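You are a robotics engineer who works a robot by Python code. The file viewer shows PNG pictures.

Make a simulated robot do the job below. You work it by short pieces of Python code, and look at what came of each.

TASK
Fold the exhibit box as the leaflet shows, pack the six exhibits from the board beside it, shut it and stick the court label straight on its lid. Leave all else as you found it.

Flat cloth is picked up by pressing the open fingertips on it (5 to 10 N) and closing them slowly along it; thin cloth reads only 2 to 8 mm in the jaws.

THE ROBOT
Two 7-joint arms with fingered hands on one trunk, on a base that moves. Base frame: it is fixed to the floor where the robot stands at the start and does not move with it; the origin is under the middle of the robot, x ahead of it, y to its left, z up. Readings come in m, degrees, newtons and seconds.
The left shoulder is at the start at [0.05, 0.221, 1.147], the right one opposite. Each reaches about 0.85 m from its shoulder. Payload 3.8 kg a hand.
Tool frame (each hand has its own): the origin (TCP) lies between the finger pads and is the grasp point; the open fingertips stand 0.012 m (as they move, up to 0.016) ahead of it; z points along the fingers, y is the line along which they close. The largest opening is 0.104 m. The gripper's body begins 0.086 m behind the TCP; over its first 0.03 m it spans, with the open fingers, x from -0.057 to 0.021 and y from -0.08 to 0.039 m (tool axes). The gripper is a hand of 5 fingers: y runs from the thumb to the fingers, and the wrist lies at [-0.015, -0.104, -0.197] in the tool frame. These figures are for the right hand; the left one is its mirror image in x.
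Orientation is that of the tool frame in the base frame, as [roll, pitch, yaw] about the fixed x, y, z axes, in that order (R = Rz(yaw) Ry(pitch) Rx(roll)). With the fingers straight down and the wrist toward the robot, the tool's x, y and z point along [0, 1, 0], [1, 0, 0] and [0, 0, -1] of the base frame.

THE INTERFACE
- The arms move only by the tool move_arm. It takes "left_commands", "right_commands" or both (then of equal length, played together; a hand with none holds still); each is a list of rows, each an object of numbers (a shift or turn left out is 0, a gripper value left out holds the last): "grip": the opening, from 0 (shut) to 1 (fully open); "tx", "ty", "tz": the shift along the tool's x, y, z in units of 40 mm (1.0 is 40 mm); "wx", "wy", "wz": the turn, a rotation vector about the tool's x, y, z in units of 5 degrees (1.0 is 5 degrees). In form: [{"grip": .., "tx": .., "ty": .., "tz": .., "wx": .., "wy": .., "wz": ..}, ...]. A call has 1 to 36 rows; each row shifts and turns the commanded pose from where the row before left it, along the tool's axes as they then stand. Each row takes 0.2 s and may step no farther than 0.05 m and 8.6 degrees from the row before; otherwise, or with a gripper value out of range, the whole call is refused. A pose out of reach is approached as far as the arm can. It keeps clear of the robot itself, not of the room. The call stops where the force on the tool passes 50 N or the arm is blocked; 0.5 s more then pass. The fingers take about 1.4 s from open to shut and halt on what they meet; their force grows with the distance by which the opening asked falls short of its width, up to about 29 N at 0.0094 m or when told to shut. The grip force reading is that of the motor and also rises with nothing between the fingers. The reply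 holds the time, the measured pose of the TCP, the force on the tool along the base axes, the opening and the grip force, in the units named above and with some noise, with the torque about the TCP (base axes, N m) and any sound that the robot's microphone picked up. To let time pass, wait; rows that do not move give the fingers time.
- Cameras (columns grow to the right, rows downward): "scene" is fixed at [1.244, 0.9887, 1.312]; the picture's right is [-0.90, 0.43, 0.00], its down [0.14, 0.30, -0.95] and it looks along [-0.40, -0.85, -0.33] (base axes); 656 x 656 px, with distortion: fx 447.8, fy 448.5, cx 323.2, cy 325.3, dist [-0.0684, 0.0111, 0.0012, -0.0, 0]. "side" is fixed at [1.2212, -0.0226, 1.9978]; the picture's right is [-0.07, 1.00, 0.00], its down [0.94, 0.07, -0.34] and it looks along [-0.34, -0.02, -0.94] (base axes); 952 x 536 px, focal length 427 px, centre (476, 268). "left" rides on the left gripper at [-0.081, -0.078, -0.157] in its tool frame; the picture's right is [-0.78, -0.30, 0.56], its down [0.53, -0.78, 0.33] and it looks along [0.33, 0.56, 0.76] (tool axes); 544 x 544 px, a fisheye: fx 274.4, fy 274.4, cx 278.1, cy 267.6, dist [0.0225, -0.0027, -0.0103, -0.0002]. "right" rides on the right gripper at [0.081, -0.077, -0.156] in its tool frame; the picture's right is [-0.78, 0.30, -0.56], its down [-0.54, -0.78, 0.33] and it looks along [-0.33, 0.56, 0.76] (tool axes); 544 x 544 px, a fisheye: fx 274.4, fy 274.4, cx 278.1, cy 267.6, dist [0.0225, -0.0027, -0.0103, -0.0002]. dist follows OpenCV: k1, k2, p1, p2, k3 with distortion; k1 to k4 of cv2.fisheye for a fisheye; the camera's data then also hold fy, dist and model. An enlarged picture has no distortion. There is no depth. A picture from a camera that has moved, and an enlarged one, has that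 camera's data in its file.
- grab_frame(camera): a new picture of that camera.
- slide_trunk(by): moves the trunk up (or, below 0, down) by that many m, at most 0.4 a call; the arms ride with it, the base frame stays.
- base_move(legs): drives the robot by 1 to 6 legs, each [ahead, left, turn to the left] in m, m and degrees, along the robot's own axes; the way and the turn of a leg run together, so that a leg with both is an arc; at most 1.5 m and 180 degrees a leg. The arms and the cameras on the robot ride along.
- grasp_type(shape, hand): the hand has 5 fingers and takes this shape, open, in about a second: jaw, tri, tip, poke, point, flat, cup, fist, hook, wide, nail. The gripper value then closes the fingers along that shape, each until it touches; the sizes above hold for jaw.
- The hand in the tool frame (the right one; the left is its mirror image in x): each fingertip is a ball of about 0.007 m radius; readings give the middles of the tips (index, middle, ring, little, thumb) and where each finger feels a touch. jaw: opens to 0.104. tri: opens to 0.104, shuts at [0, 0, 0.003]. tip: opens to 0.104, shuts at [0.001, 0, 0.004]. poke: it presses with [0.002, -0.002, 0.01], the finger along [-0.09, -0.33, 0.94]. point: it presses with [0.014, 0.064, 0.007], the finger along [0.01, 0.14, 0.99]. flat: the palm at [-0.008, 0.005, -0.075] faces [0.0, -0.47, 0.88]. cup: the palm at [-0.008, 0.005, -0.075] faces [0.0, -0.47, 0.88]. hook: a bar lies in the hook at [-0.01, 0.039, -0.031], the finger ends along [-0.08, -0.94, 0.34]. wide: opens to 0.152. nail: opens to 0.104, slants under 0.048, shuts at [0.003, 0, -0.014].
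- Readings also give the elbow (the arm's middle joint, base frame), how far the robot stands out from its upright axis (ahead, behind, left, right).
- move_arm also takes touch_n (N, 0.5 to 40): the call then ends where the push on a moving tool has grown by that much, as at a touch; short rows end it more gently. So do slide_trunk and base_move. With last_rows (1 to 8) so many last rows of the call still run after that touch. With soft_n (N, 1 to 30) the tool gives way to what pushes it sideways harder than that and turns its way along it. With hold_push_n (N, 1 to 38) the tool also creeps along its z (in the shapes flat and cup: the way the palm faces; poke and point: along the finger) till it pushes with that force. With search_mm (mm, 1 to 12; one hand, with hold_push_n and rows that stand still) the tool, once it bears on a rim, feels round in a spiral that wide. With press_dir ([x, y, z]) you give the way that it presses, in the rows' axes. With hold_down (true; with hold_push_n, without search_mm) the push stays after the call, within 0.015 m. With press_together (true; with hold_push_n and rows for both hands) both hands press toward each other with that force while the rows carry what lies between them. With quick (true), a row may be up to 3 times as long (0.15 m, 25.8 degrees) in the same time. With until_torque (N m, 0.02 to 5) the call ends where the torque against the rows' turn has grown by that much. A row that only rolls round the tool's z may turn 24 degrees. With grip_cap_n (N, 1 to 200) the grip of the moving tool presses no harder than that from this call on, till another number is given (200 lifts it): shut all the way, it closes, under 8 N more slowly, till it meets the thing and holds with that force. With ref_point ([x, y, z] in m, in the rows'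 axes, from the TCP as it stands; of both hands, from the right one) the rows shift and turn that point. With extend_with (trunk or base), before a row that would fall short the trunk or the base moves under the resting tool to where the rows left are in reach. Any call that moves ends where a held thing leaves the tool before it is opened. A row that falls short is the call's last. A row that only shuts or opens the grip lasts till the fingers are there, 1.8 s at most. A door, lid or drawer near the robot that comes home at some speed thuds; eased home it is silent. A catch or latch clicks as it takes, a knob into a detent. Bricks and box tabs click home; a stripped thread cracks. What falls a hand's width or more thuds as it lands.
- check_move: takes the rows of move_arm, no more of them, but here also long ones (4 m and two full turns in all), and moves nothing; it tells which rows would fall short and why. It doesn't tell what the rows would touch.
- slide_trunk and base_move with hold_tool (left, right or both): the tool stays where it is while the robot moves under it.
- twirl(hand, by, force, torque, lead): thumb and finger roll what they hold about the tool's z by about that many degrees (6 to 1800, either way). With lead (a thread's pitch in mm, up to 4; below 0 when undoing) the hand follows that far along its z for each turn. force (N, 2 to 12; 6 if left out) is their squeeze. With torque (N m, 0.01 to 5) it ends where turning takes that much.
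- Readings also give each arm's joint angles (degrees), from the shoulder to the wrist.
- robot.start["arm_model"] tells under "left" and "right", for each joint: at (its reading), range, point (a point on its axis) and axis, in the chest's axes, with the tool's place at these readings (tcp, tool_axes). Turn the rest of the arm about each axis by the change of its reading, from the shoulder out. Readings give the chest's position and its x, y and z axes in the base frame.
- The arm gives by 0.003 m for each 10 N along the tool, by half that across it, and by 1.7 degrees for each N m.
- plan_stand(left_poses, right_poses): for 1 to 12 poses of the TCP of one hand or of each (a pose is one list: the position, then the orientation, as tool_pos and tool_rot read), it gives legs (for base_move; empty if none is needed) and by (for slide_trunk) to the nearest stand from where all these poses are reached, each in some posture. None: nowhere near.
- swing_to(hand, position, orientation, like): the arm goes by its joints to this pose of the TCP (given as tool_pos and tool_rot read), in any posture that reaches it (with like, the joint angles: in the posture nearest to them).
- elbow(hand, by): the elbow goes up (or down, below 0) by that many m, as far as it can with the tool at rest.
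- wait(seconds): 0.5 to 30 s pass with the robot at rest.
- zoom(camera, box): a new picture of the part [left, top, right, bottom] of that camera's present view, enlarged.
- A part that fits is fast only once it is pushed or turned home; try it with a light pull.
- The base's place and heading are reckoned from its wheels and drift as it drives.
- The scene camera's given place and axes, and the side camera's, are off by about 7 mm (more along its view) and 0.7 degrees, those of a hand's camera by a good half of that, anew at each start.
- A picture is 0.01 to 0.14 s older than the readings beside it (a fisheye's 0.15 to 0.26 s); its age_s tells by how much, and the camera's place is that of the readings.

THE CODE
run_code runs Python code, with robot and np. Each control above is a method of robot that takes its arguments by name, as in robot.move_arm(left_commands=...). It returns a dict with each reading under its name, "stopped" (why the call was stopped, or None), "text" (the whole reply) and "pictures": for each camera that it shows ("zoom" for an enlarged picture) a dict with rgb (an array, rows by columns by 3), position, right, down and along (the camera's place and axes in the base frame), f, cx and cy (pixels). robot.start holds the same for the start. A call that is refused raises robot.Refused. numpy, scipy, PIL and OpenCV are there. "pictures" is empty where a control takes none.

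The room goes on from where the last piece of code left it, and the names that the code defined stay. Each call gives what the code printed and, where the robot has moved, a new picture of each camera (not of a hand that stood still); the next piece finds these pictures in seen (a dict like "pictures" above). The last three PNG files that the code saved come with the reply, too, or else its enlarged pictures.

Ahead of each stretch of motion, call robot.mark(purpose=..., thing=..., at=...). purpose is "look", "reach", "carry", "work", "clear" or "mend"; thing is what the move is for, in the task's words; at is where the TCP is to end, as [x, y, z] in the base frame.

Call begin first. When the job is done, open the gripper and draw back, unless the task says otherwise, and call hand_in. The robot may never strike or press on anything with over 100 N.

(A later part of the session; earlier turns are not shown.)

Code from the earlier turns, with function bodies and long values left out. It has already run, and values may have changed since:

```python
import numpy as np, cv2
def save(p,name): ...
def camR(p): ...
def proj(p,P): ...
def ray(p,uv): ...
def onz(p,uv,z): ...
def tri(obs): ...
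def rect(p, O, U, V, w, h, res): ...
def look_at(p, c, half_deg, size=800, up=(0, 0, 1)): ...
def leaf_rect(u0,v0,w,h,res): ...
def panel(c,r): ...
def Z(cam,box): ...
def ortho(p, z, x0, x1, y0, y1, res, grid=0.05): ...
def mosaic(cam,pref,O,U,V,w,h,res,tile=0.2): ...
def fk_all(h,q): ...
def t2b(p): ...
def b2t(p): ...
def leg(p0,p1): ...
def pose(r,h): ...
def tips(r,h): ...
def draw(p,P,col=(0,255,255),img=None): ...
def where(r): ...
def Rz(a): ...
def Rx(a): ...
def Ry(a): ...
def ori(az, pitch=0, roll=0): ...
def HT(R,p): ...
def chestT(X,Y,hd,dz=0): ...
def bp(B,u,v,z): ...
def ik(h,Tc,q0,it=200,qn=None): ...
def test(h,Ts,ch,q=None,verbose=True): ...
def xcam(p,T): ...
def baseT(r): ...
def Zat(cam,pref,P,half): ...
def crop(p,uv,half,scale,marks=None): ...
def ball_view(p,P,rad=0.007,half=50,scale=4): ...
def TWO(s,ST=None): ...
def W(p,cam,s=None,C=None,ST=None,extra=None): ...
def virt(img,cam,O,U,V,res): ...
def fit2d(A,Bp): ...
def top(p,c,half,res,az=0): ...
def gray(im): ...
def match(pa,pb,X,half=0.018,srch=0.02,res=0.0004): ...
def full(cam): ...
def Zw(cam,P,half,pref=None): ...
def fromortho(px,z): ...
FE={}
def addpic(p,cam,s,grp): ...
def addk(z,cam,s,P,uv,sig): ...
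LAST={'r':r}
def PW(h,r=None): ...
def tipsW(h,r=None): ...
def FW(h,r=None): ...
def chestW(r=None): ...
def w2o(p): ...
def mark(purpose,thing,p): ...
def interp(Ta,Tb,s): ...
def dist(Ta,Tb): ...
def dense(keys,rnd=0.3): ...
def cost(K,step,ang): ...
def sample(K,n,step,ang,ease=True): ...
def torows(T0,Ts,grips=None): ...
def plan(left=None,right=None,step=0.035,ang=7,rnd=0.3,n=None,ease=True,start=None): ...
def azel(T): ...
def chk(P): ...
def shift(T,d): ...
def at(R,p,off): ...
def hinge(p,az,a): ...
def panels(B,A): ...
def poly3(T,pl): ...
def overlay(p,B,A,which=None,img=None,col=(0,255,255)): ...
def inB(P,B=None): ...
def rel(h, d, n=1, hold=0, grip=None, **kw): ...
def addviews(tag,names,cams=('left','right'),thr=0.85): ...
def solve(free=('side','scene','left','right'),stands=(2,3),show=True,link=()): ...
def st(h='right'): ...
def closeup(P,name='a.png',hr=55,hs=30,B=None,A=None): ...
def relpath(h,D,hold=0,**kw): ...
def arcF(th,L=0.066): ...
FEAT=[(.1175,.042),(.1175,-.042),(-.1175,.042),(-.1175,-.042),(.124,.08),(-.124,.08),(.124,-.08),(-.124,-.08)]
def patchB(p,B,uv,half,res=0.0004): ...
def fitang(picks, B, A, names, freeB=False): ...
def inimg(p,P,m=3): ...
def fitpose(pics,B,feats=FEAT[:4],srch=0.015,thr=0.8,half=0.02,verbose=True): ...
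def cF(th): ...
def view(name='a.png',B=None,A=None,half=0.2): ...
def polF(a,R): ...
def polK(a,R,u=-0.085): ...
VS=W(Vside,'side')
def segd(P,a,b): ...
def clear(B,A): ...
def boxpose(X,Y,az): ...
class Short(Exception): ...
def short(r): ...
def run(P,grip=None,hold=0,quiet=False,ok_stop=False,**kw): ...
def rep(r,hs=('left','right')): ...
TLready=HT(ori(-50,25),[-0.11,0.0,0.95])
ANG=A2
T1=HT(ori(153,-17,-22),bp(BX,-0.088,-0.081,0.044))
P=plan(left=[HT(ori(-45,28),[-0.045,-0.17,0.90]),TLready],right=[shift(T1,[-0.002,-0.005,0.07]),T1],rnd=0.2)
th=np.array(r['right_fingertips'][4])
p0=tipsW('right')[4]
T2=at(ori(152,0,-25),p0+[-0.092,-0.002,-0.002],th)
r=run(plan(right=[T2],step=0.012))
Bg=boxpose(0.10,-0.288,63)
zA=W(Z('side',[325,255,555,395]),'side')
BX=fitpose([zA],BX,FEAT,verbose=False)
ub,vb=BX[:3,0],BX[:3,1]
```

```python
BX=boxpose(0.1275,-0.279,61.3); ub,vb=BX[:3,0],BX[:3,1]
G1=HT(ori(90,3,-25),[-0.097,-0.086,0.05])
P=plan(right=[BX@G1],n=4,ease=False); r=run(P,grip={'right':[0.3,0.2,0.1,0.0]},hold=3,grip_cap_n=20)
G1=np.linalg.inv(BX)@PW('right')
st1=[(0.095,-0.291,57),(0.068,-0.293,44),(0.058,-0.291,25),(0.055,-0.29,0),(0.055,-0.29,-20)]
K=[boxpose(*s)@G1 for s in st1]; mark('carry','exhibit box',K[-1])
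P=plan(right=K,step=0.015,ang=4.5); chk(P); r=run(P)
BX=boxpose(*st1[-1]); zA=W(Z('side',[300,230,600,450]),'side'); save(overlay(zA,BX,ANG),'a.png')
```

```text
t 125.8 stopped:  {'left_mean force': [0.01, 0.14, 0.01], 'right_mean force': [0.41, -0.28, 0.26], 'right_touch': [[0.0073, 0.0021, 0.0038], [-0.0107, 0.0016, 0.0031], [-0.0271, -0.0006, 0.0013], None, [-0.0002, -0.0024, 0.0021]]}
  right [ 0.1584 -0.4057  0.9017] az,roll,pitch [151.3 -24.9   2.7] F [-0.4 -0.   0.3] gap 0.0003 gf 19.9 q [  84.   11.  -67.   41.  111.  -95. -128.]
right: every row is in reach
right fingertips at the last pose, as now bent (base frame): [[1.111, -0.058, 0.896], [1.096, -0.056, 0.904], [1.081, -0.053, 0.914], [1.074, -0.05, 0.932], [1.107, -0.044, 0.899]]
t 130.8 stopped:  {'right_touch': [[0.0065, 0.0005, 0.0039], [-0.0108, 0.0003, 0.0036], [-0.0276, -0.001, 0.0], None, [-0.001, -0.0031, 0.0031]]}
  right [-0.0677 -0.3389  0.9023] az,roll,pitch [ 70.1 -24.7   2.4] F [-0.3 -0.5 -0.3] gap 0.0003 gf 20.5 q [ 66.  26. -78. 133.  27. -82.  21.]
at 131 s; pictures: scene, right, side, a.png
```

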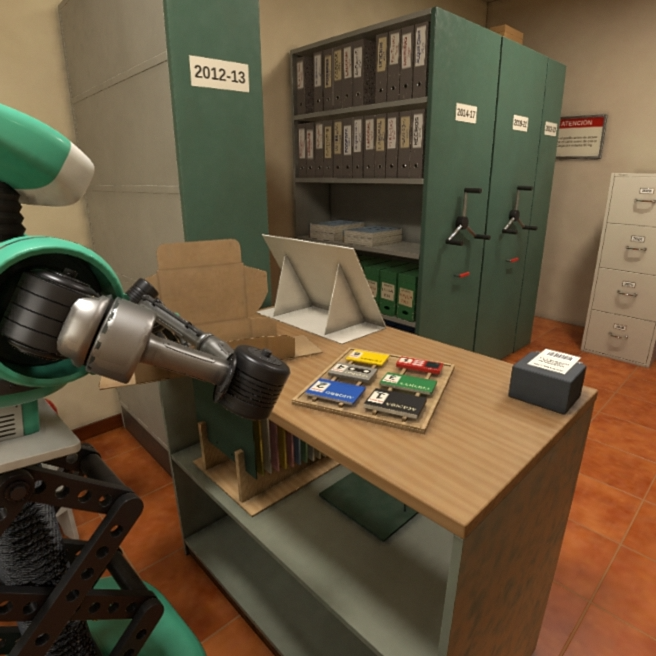

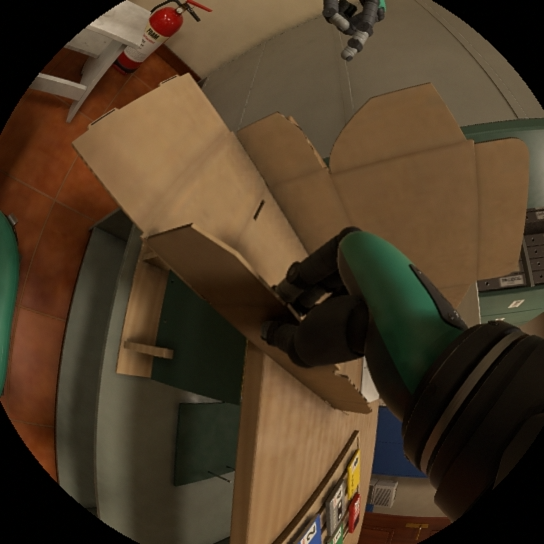

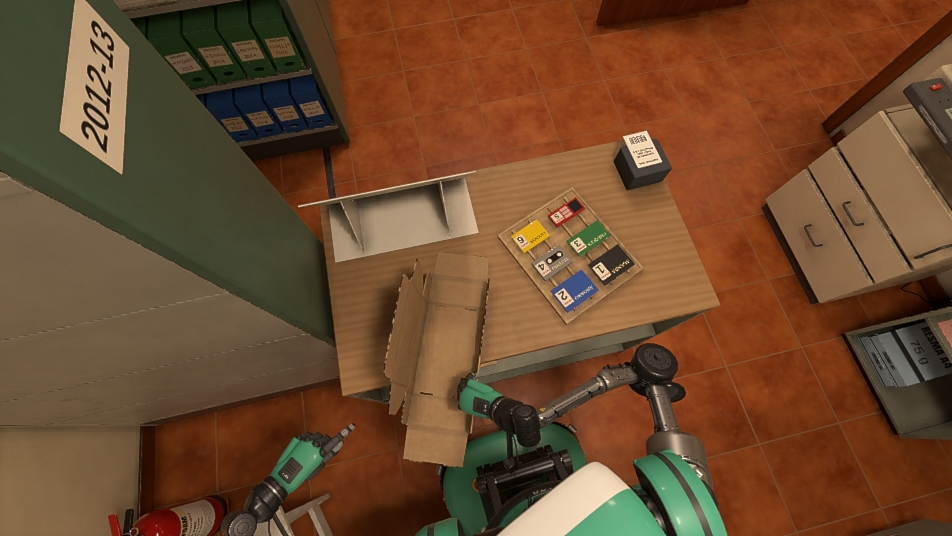

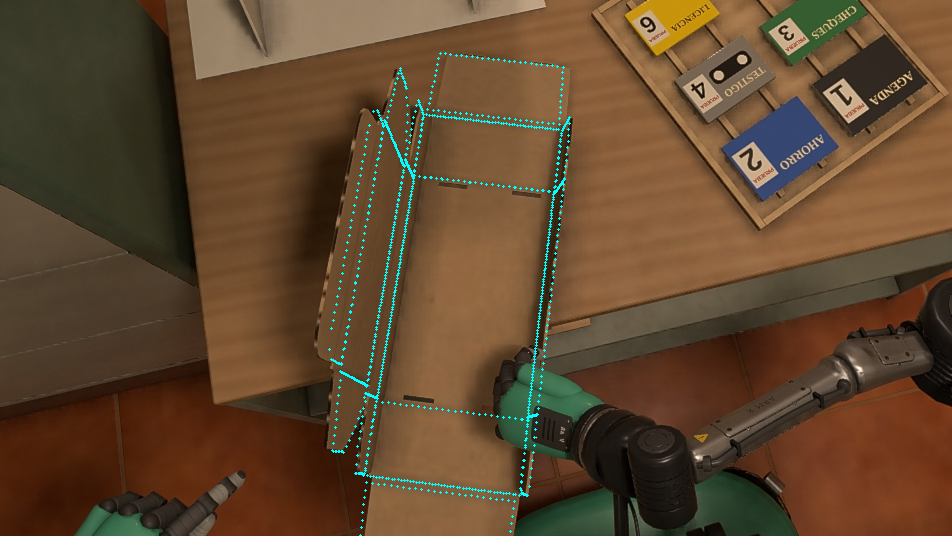

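```python
BX=fitpose([zA],BX,FEAT,srch=0.02); ub,vb=BX[:3,0],BX[:3,1]
print(np.round(inB(PW('right')[:3,3]),4))
vg=inB(PW('right')[:3,3])[0,1]
G2=HT(ori(90,2,3),[0.05,vg-0.002,0.052]); mark('reach','exhibit box',BX@G2)
r=rel('right',[0,0,0],n=1,grip=0.33)
r=run(plan(right=[BX@G2],step=0.03))
zA=W(Z('side',[300,230,600,480]),'side'); B2=fitpose([zA],BX,FEAT,srch=0.02,verbose=False)
save(overlay(zA,B2,ANG),'a.png'); print(np.round(inB(tipsW('right'),B2),4))
```

```text
side (0.1175, 0.042) 0.94 [ 0.8 -7.6]
   side (0.1175, -0.042) 0.94 [ 0.4 -7.6]
   side (-0.1175, 0.042) 0.93 [ 0.4 -5.2]
pose [ 0.0532 -0.2962  0.8512] az -20.53 res 0.0004 3
[[-0.0982 -0.0824  0.0511]]
t 132.4 stopped:  {'left_mean force': [0.02, -0.33, 0.18], 'right_mean force': [0.09, -0.28, -0.31]}
  right [-0.0675 -0.3392  0.9025] az,roll,pitch [ 70.2 -24.8   2.4] F [-1.  -0.3 -0.6] gap 0.0336 gf 0.0 q [ 66.  26. -78. 133.  27. -82.  21.]
t 134.1 stopped:  {}
  right [ 0.0716 -0.3919  0.9036] az,roll,pitch [69.6  3.4  2.6] F [ 0.4  0.4 -0.5] gap 0.0333 gf 0.0 q [ 67.  33. -61. 101.  75. -66.  -9.]
pose [ 0.0534 -0.2963  0.8512] az -20.52 res 0.0003 3
[[ 0.0437 -0.0587  0.05  ]
 [ 0.0611 -0.0599  0.0488]
 [ 0.079  -0.0583  0.0515]
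 [ 0.094  -0.0574  0.0631]
 [ 0.0505 -0.1093  0.0482]]
at 134 s; pictures: scene, right, side, a.png
```

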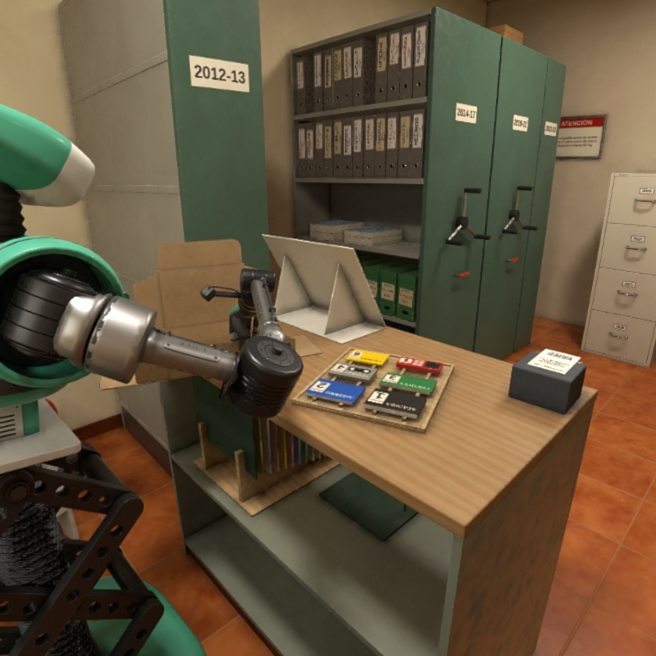

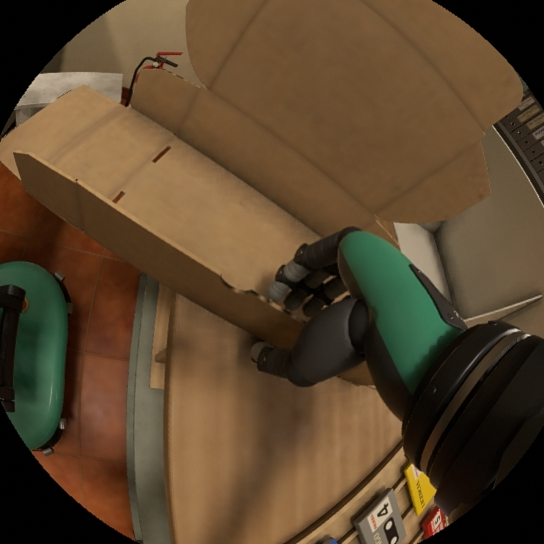

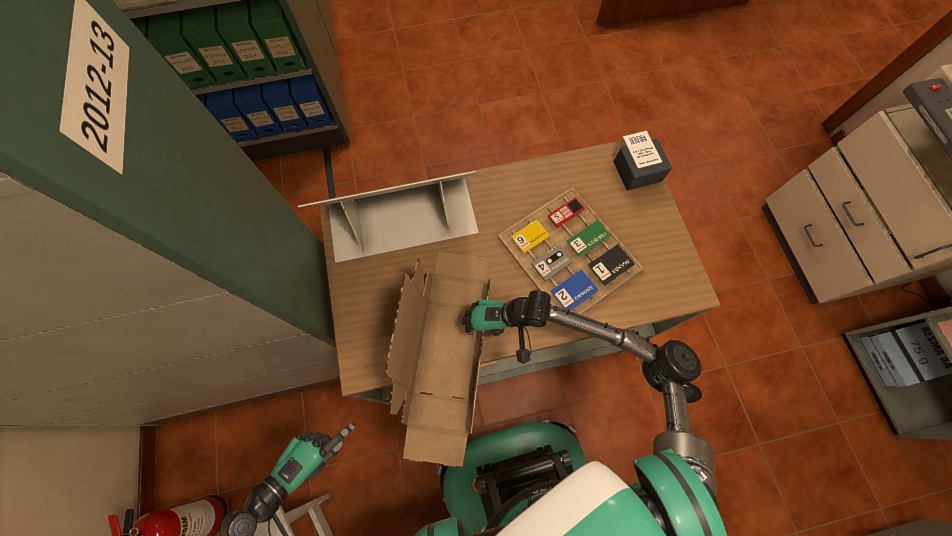

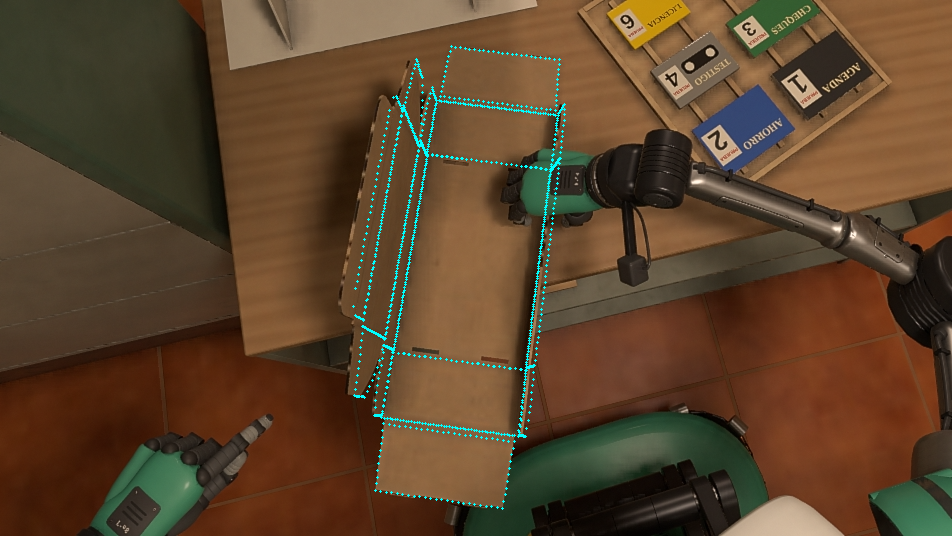

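```python
BX=B2
r=rel('right',[0,0,0],n=1,grip=0.0)
G2=np.linalg.inv(BX)@PW('right')
st2=[(0.055,-0.289,-45),(0.052,-0.288,-68),(0.05,-0.29,-90)]
K=[boxpose(*s)@G2 for s in st2]; mark('carry','exhibit box',K[-1])
P=plan(right=K,step=0.015,ang=4.5); chk(P); r=run(P)
zA=W(Z('side',[310,270,580,420]),'side'); BX=fitpose([zA],boxpose(*st2[-1]),FEAT,srch=0.02); save(overlay(zA,BX,ANG),'a.png')
```

```text
t 135.8 stopped:  {'left_mean force': [-0.03, 0.08, 0.03], 'right_mean force': [0.16, -0.08, 0.13], 'right_touch': [[0.0059, -0.0023, 0.0046], [-0.0115, -0.0012, 0.005], [-0.0284, -0.0023, 0.0024], None, [-0.0008, -0.0048, 0.0033]]}
  right [ 0.0711 -0.3917  0.904 ] az,roll,pitch [69.7  3.1  2.6] F [-0.2  0.5 -0.1] gap 0.0 gf 20.2 q [ 67.  33. -61. 101.  75. -66.  -8.]
right: every row is in reach
right fingertips at the last pose, as now bent (base frame): [[1.072, -0.064, 0.899], [1.066, -0.048, 0.899], [1.064, -0.031, 0.9], [1.061, -0.016, 0.912], [1.083, -0.055, 0.898]]
t 139.9 stopped:  {'right_touch': [[0.0079, 0.0004, 0.0054], [-0.0106, -0.0011, 0.004], [-0.0268, -0.0018, 0.001], [-0.0415, -0.0027, -0.0136], [-0.0003, -0.0026, 0.0028]]}
  right [-0.0327 -0.3397  0.9023] az,roll,pitch [0.2 2.8 2.4] F [ 0.6 -0.5  0.7] gap 0.0 gf 20.3 q [  62.   13.  -73.  121.   19. -111.   84.]
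   side (0.1175, 0.042) 0.89 [ 4.4 -3.2]
   side (-0.1175, 0.042) 0.88 [4.4 8.8]
   side (-0.1175, -0.042) 0.88 [0.4 8.8]
pose [ 0.0528 -0.2923  0.8512] az -92.90 res 0.0002 3
at 140 s; pictures: scene, right, side, a.png
```

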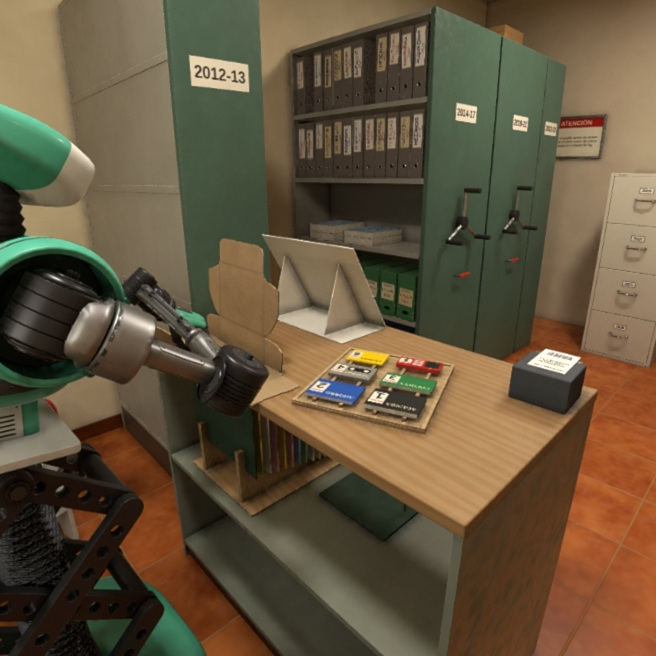

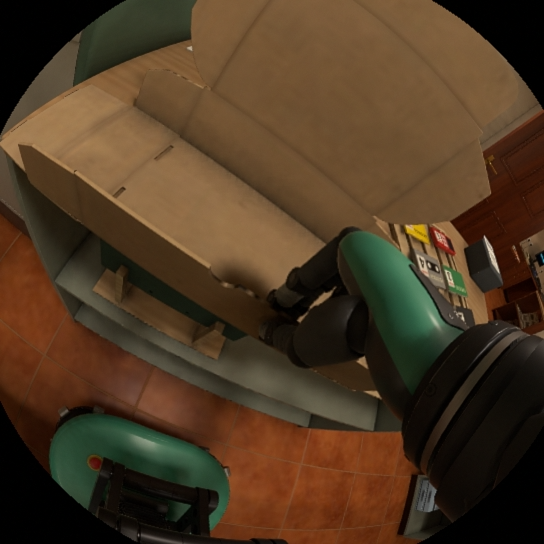

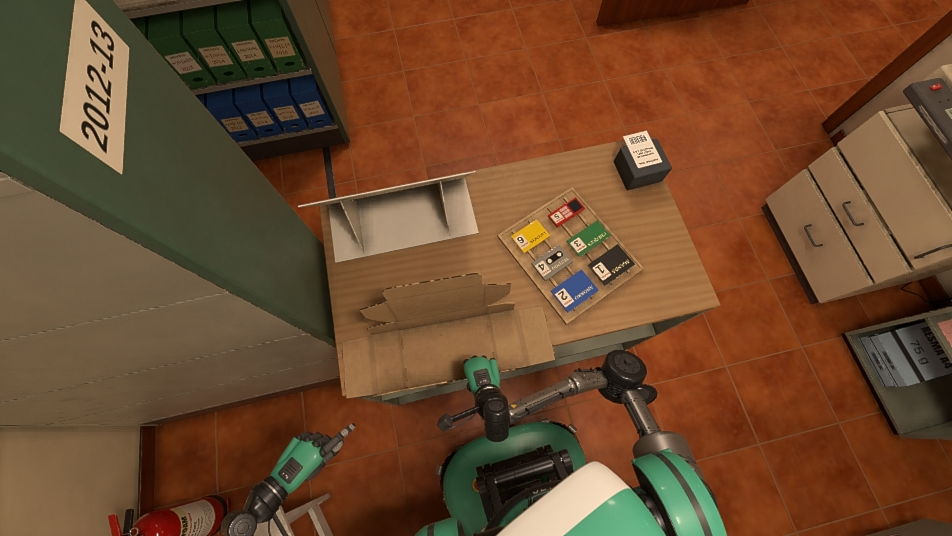

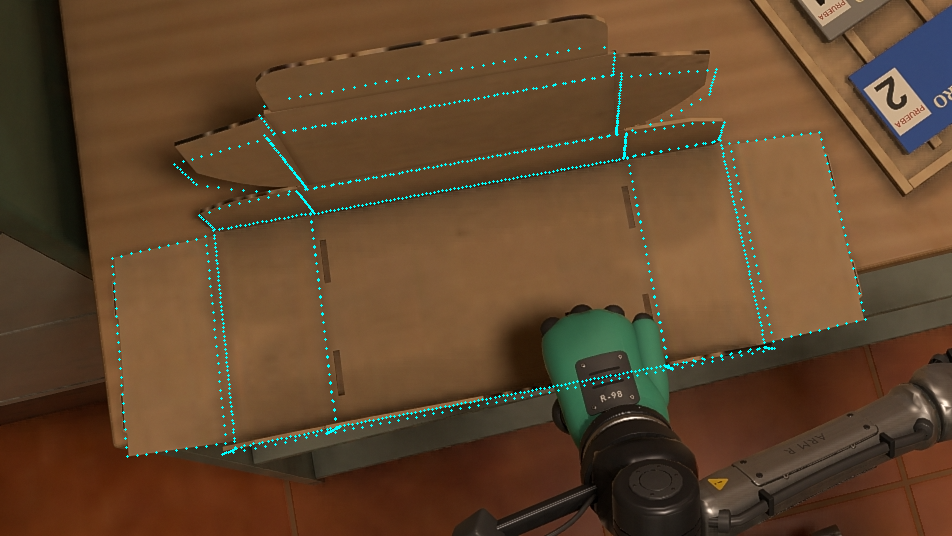

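```python
G2=np.linalg.inv(BX)@PW('right')
Bt=boxpose(0.045,-0.293,-89.6); mark('carry','exhibit box',Bt@G2)
r=run(plan(right=[Bt@G2],n=3,ease=False))
mark('reach','exhibit box bottom',bp(Bt,0.015,-0.008,0.012))
r=rel('right',[0,0,0],n=1,grip=0.2)
r=robot.grasp_type(shape='poke',hand='left'); LAST['r']=r; POKEL=np.array([-0.0018,0.001,0.003]); print(r['left_fingertips'])
Th=HT(ori(40),bp(Bt,0.015,-0.008,0.021))
RLp=ori(-10,0,-24)
P=plan(right=[shift(PW('right'),[0,0,0.055]),shift(interp(PW('right'),Th,0.7),[0,0,0.07]),shift(Th,[0,0,0.04]),Th],left=[at(RLp,bp(Bt,-0.19,-0.13,0.09),POKEL),at(RLp,bp(Bt,-0.18,-0.108,0.05),POKEL)],step=0.025,rnd=0.25); chk(P)
n=len(P['right'][1]); r=run(P,grip={'right':[None]*3+[0.0]+[None]*(n-4),'left':0.0},grip_cap_n=200)
zA=W(Z('side',[310,270,580,420]),'side'); BX=fitpose([zA],Bt,FEAT,srch=0.02); save(overlay(zA,BX,ANG),'a.png')
```

```text
t 140.9 stopped:  {'right_touch': [[0.007, 0.0015, 0.0057], [-0.0102, -0.0018, 0.0041], [-0.0266, -0.0031, 0.0005], None, [0.0008, -0.0017, 0.0027]]}
  right [-0.0374 -0.3452  0.9029] az,roll,pitch [3.1 2.7 2.6] F [ 0.5 -0.2  1.4] gap 0.0 gf 19.9 q [  62.   15.  -73.  124.   20. -110.   82.]
t 142.4 stopped:  {'left_mean force': [-0.11, -0.21, 0.27], 'right_mean force': [-0.16, -0.03, 0.64]}
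  right [-0.0369 -0.3457  0.9033] az,roll,pitch [3.  2.9 2.5] F [0.1 0.5 0.5] gap 0.0237 gf 0.0 q [  62.   15.  -73.  124.   20. -110.   82.]
[[-0.0006, 0.0055, 0.0039], [0.0095, -0.0039, -0.0447], [0.0255, -0.0056, -0.0522], [0.0381, -0.0103, -0.0547], [-0.0124, 0.0, -0.0385]]
left: every row is in reach
left fingertips at the last pose, as now bent (base frame): [[1.154, -0.271, 0.899], [1.164, -0.299, 0.939], [1.167, -0.316, 0.94], [1.171, -0.329, 0.937], [1.158, -0.277, 0.942]]
right: every row is in reach
right fingertips at the last pose, as now bent (base frame): [[1.009, -0.122, 0.867], [0.995, -0.113, 0.867], [0.981, -0.103, 0.871], [0.968, -0.096, 0.883], [1.025, -0.09, 0.868]]
t 146.9 stopped:  {}
  left [-0.0644 -0.1115  0.9014] az,roll,pitch [-10.2 -23.9  -0.1] F [ 0.2 -0.3 -0.1] gap 0.0 gf 0.1 q [-43.  62.  46. 130.  91. -56.   8.]
  right [ 0.0383 -0.3067  0.8729] az,roll,pitch [40.  -0.1 -0.2] F [-0.4 -0.3 -0.7] gap 0.0001 gf 28.9 q [ 65.  18. -69. 105.  37. -77.  40.]
   side (0.1175, 0.042) 0.86 [ 6.4 -4. ]
   side (-0.1175, 0.042) 0.85 [6.4 9.2]
pose [ 0.0477 -0.297   0.8512] az -92.81 res 0.0002 2
at 147 s; pictures: scene, right, left, side, a.png
```

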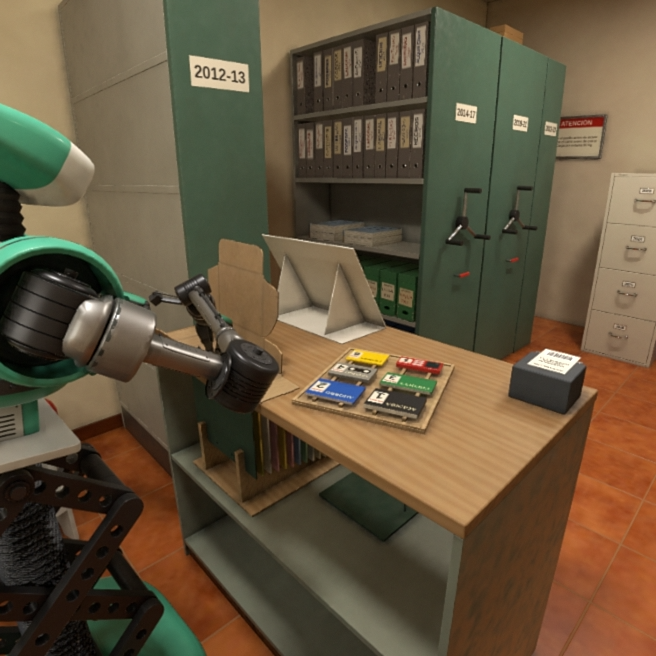

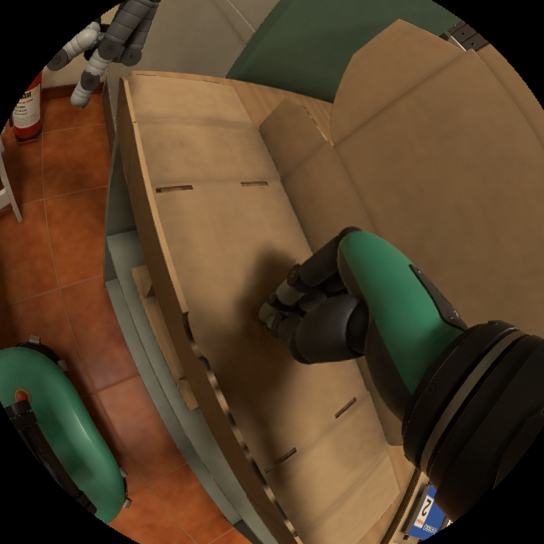

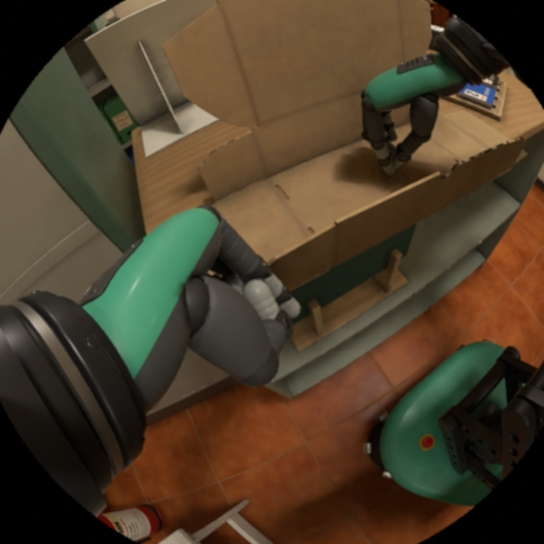

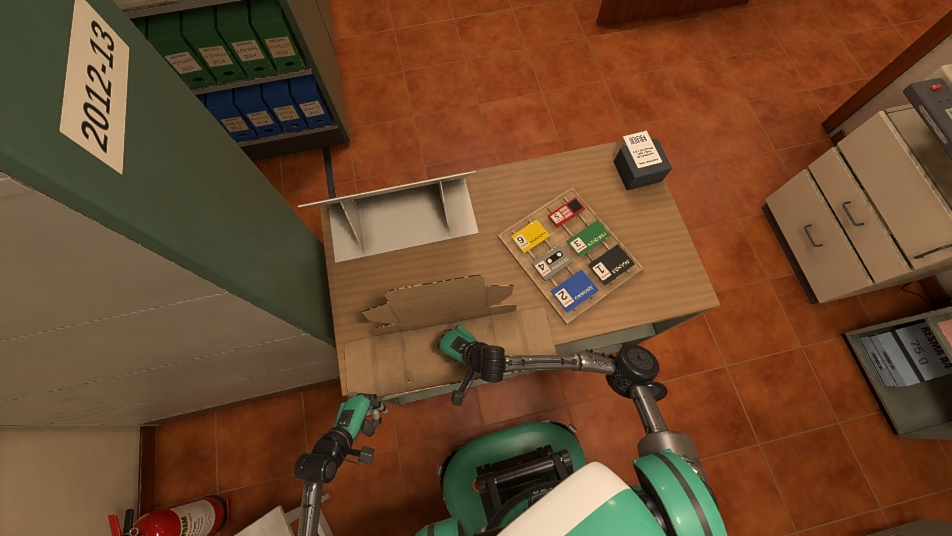

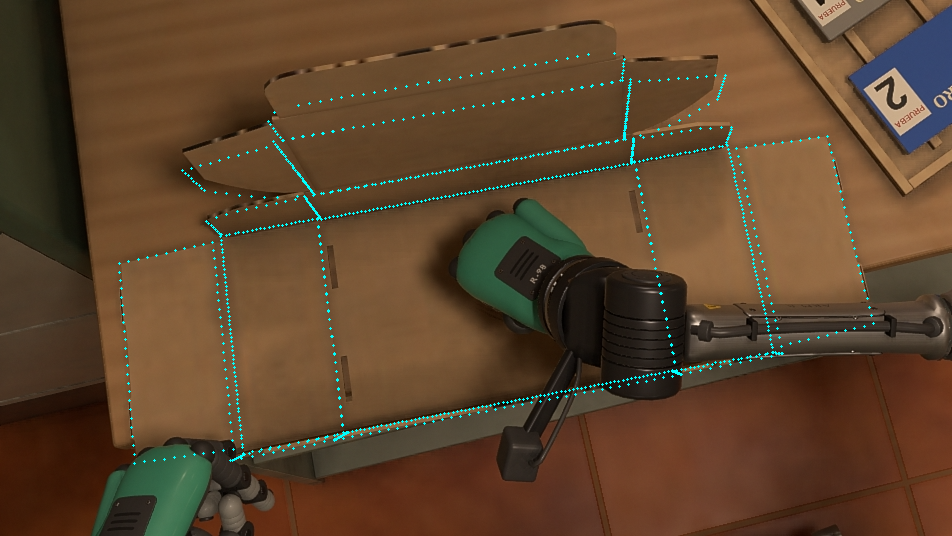

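```python
ub,vb=BX[:3,0],BX[:3,1]
ANG=fitang([(zA,'DR',(.064,-.126),(184,152)),(zA,'DL',(.064,.126),(717,58)),(zA,'KL',(.075,.055),(727,126)),(zA,'KR',(.075,-.055),(205,219))],BX,dict(ANG,FR=0,F=88),['K','L'])
r=rel('right',[0,0,-0.014],n=5,touch_n=3)
r=rel('right',[0,0,0],n=4,hold_push_n=16,hold_down=True)
def earpt(su,sv,a,rho=0.059,z=0.047,off=0.0085):
    t=np.radians(a); d=np.array([su*np.cos(t),-sv*np.sin(t)]); n=np.array([su*np.sin(t),sv*np.cos(t)])
    p=np.array([su*0.121,sv*0.081])+rho*d+off*n; return bp(BX,p[0],p[1],z)
POKEL=np.array(r['left_fingertips'][0]); print(POKEL)
K=[at(RLp,earpt(-1,-1,a),POKEL) for a in [-8,10,30,50,70,90,105,118,126,131]]
mark('work','exhibit box ear',K[-1])
P=plan(left=K,step=0.014,rnd=0); r=run(P,hold=1); st('left')
def handview(h,P,half=110):
    p=W(robot.grab_frame(camera=h)['pictures'][h],h); return W(Zat(h,p,np.atleast_2d(P),half),h)
zr=handview('right',bp(BX,-0.1,-0.04,0.04),80); zA=W(Z('side',[330,300,450,420]),'side')
A2=dict(ANG,FR=131); save(overlay(zr,BX,A2,['FR','F']),'a.png'); save(overlay(zA,BX,A2,['FR','F']),'b.png')
```

```text
{'K': 87.9, 'L': -2.3} res mm [2.1 2.5 3.1 0.8] 
t 148.3 stopped: stopped in row 5 (right hand): the force on the tool changed by as much as was asked; the  {}
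  right [ 0.0376 -0.3079  0.8644] az,roll,pitch [40.  -0.1 -0.1] F [0.  0.2 1.3] gap 0.0001 gf 28.8 q [ 64.  18. -70. 105.  36. -76.  39.]
t 149.3 stopped:  {'left_mean force': [-0.24, 0.04, 0.16], 'right_mean force': [-1.71, -0.03, 10.46], 'right_still pressing with': 16}
  right [ 0.0381 -0.3058  0.8647] az,roll,pitch [40.   0.1  0.7] F [ 1.6 -1.  16. ] gap 0.0001 gf 28.9 q [ 64.  18. -70. 104.  36. -75.  40.]
[-0.002   0.0013  0.0033]
t 152.5 stopped:  {'left_touch': [[-0.0041, 0.0105, 0.0042], [0.0128, 0.0239, -0.0231], None, None, None], 'right_still pressing with': 16, 'right_touch': [None, None, None, None, [0.0101, -0.0327, -0.0487]]}
  left [ 0.0211 -0.2007  0.9048] az,roll,pitch [-10.2 -23.6   0.9] F [-3.2 11.7 10.6] gap 0.0 gf 0.1 q [-36. 101.  29. 125.  86. -29.  38.]
   tips [[-0.0909, -0.0299, 0.0507], [-0.1061, -0.0329, 0.0932]] [-0.0023, 0.0018, 0.0042] Fbox [-11.5  -3.8  10.6] touch [[-0.0041, 0.0105, 0.0042], [0.0128, 0.0239, -0.0231], None, None, None]
at 153 s; pictures: scene, right, left, side, a.png, b.png
```

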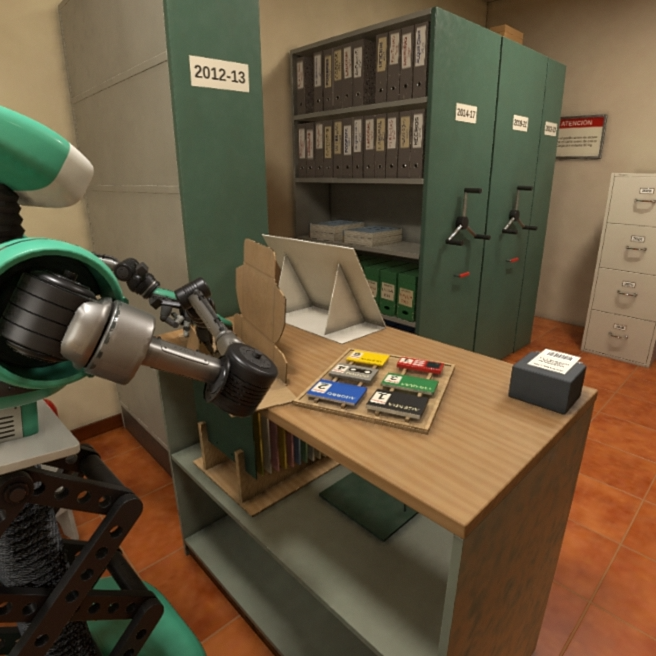

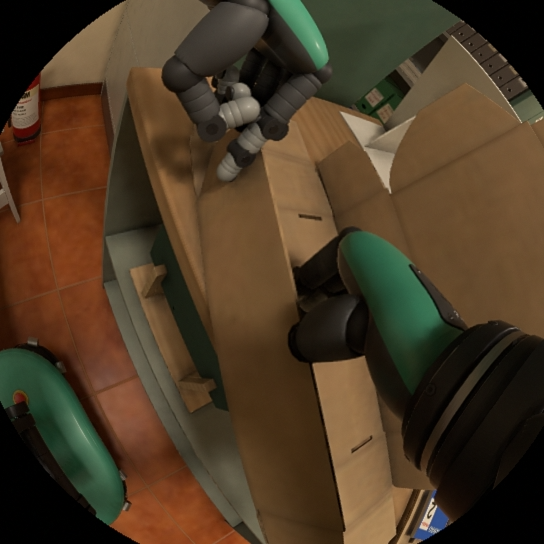

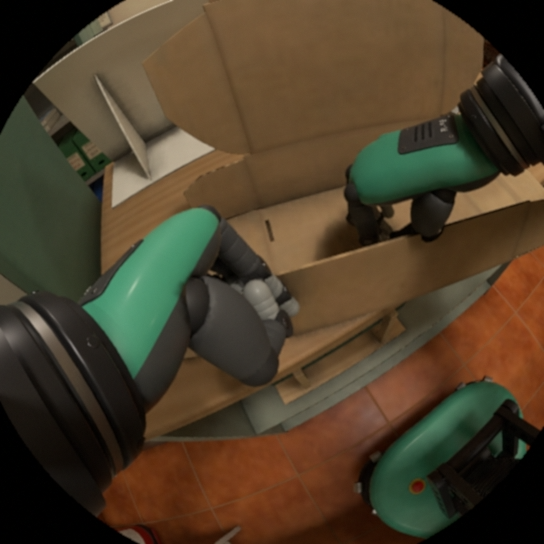

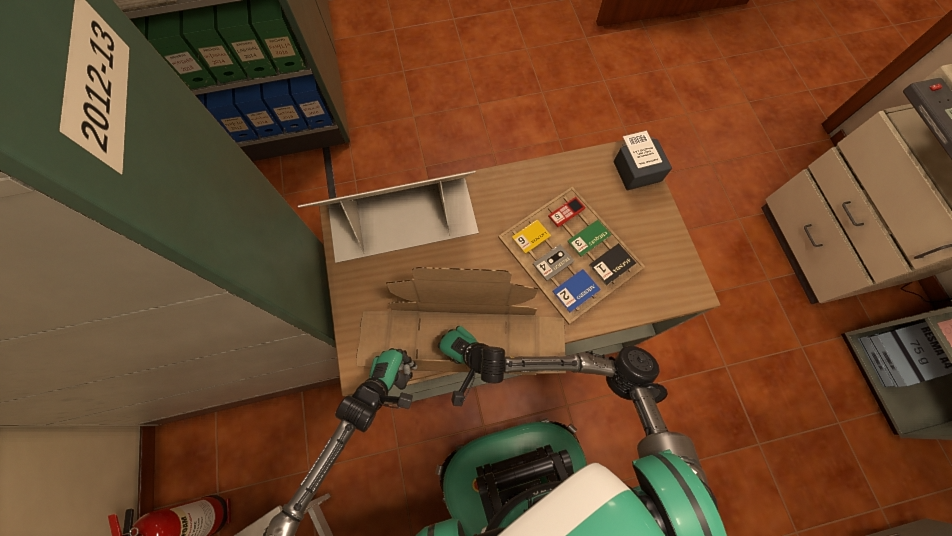

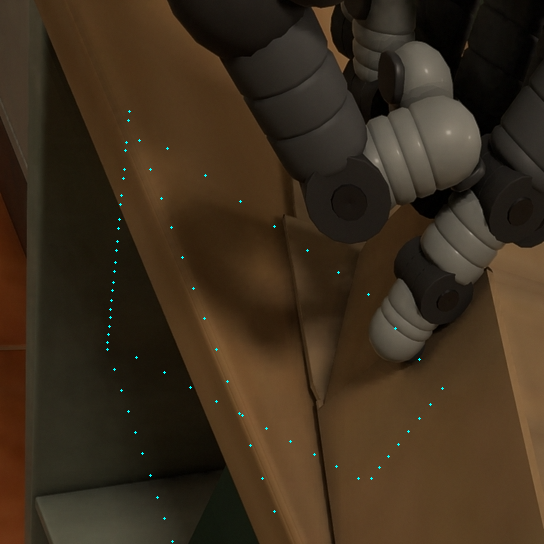

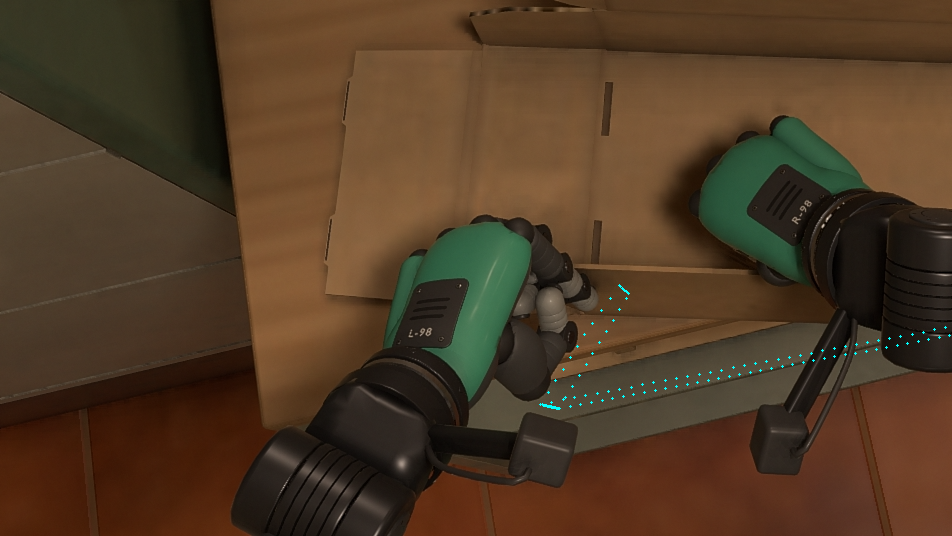

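```python
mark('mend','exhibit box ear',shift(PW('left'),[-0.06,0.03,0.02]))
r=relpath('left',[[-0.003,0.005,0.005],[-0.012,0.011,0.012],[-0.028,0.018,0.017],[-0.045,0.025,0.018],[-0.06,0.03,0.018]],hold=1)
rep(r,['right'])
zA=W(Z('side',[330,255,600,405]),'side'); B2=fitpose([zA],boxpose(0.062,-0.335,-105),FEAT,srch=0.03); save(overlay(zA,B2,ANG),'a.png')
zb=W(Z('side',[490,180,660,330]),'side')
A_=[];B_=[]
for n in ['e2','e1','t1','e4','e6','e5','t3','e3']:
    Xb,sc=match(VS,zb,FE[n]['X'],0.016,0.02); print(n,round(sc,2),np.round((Xb-FE[n]['X'])*1000,1))
```

```text
t 154.0 stopped:  {'right_still pressing with': 16}
  left [-0.0396 -0.1733  0.9189] az,roll,pitch [-10.2 -23.8   0.1] F [0.1 0.2 0.3] gap 0.0 gf 0.1 q [-33.  74.  36. 134.  83. -51.  26.]
t 154.0 stopped:  {'right_still pressing with': 16}
  right [ 0.0371 -0.3079  0.8636] az,roll,pitch [40.  -0.1  0.5] F [ 0.8 -1.8 15.6] gap 0.0001 gf 28.7 q [ 63.  18. -70. 105.  36. -75.  39.]
   side (0.1175, 0.042) 0.95 [-2.8  5.6]
   side (-0.1175, 0.042) 0.91 [-2.8  6.4]
   side (-0.1175, -0.042) 0.90 [-3.2  6.4]
pose [ 0.0686 -0.3337  0.8512] az -105.20 res 0.0001 3
e2 0.99 [-0.7 -5.3  0. ]
e1 0.99 [ 1.  -4.6  0. ]
t1 0.99 [ 2.1 -4.6  0. ]
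e4 0.99 [-1.3 -3.9  0. ]
e6 0.99 [-1.8 -2.5  0. ]
e5 0.99 [ 0.1 -1.8  0. ]
t3 0.98 [ 1.6 -3.2  0. ]
e3 0.99 [ 0.5 -3.2  0. ]
at 154 s; pictures: scene, left, side, a.png
```

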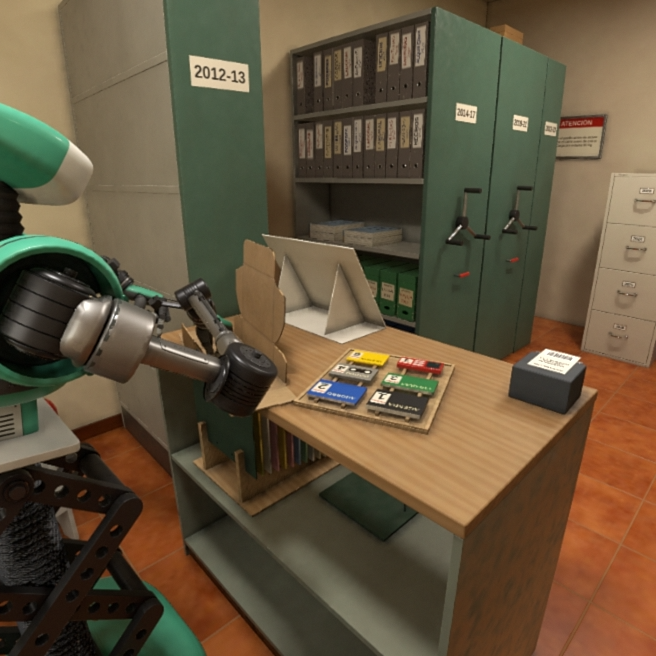

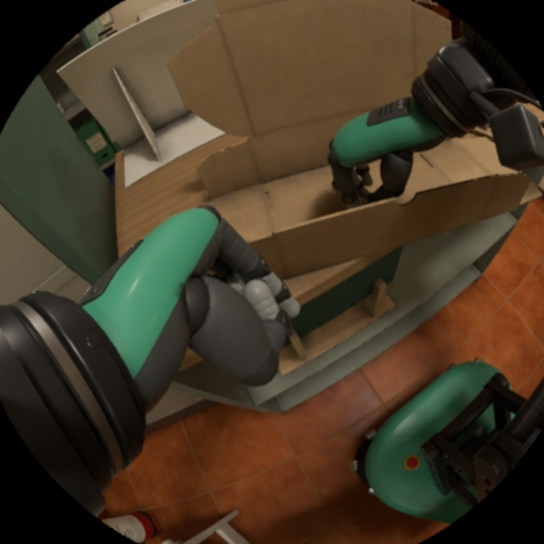

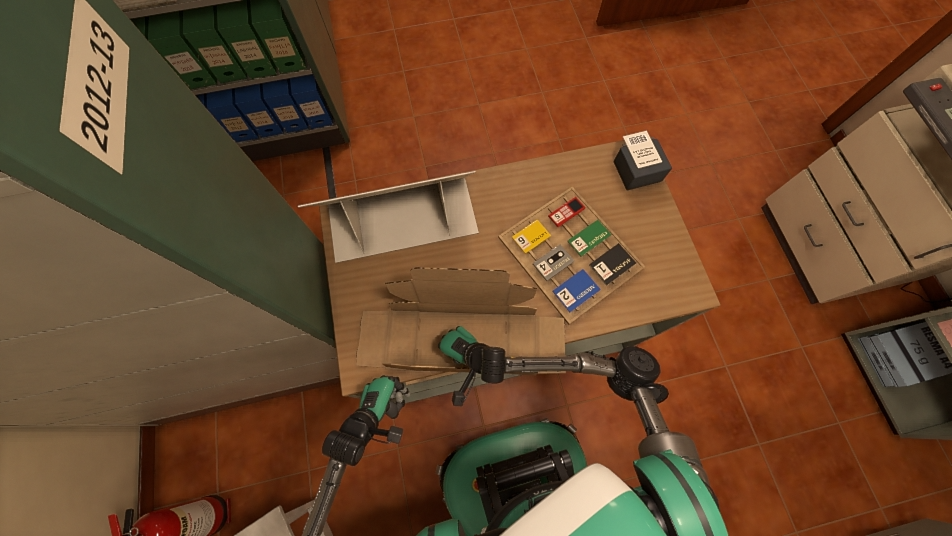

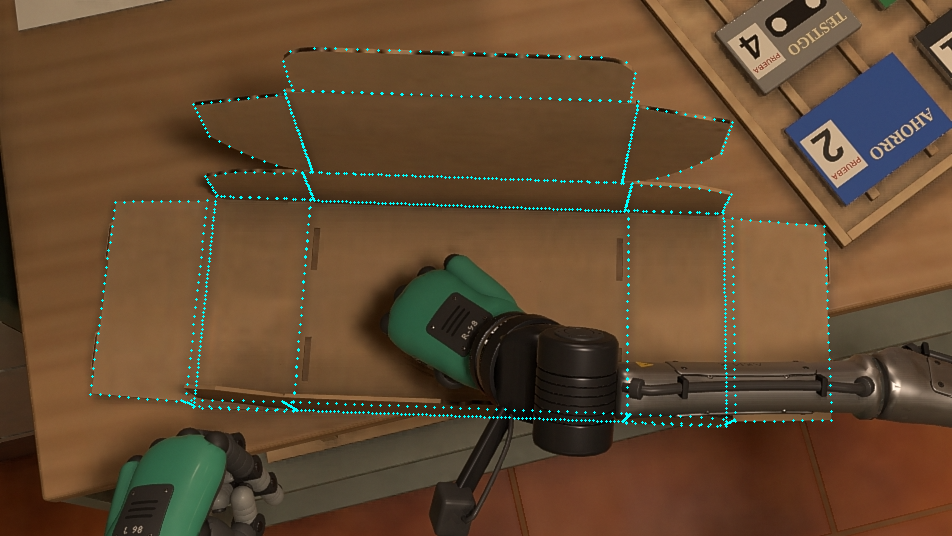

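```python
BX=B2; ub,vb=BX[:3,0],BX[:3,1]
ANG=fitang([(zA,'FR',(.075,.055),(187,388)),(zA,'F',(.0728,-.121),(284,391))],BX,dict(ANG,F=96),['F','FR'])
r=rel('right',[0.004,0,0.02],n=3)
RLq=ori(-20,0,-20)
K=[at(RLq,bp(BX,-0.165,-0.12,0.098),POKEL),at(RLq,bp(BX,-0.187,-0.052,0.098),POKEL),at(RLq,bp(BX,-0.187,-0.052,0.047),POKEL)]
mark('mend','exhibit box',K[-1]); P=plan(left=K,step=0.025,rnd=0.25); r=run(P); st('left')
p0=tipsW('left')[0]; T2=at(ori(-10,0,-20),p0+[-0.10,0.028,0],POKEL)
P=plan(left=[T2],step=0.012); chk(P); r=run(P); st('left')
zA=W(Z('side',[310,270,580,420]),'side'); B2=fitpose([zA],boxpose(0.035,-0.305,-90),FEAT,srch=0.03); save(overlay(zA,B2,ANG),'a.png')
```

```text
{'F': 93.6, 'FR': 2.6} res mm [3.4 0.4] 
t 155.1 stopped:  {}
  right [ 0.0421 -0.307   0.8748] az,roll,pitch [40.1 -0.2 -0. ] F [-0.1  0.4 -1.1] gap 0.0001 gf 28.9 q [ 65.  17. -69. 104.  37. -77.  39.]
t 157.9 stopped:  {}
  left [ 0.0686 -0.1345  0.9004] az,roll,pitch [-19.9 -20.    0.1] F [ 0.4 -0.1 -0.7] gap 0.0 gf 0.2 q [-43. 108.  33. 105. 123. -32.  -8.]
   tips [[-0.1894, -0.0522, 0.0463], [-0.2007, -0.054, 0.0895]] [-0.0016, 0.0002, 0.0037] Fbox [-0.   0.4 -0.7] touch None
left: every row is in reach
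left fingertips at the last pose, as now bent (base frame): [[1.13, -0.28, 0.899], [1.136, -0.308, 0.942], [1.14, -0.325, 0.944], [1.142, -0.34, 0.946], [1.134, -0.292, 0.941]]
t 160.6 stopped:  {}
  left [-0.0352 -0.1076  0.9018] az,roll,pitch [-10.  -20.    0.1] F [0.2 0.6 0.2] gap 0.0 gf 0.1 q [-32.  66.  37. 127.  85. -57.  12.]
   tips [[-0.1875, -0.158, 0.0485], [-0.1991, -0.1626, 0.0909]] [-0.0026, 0.0011, 0.0032] Fbox [-0.6  0.1  0.2] touch None
too few
at 161 s; pictures: scene, right, left, side, a.png
```

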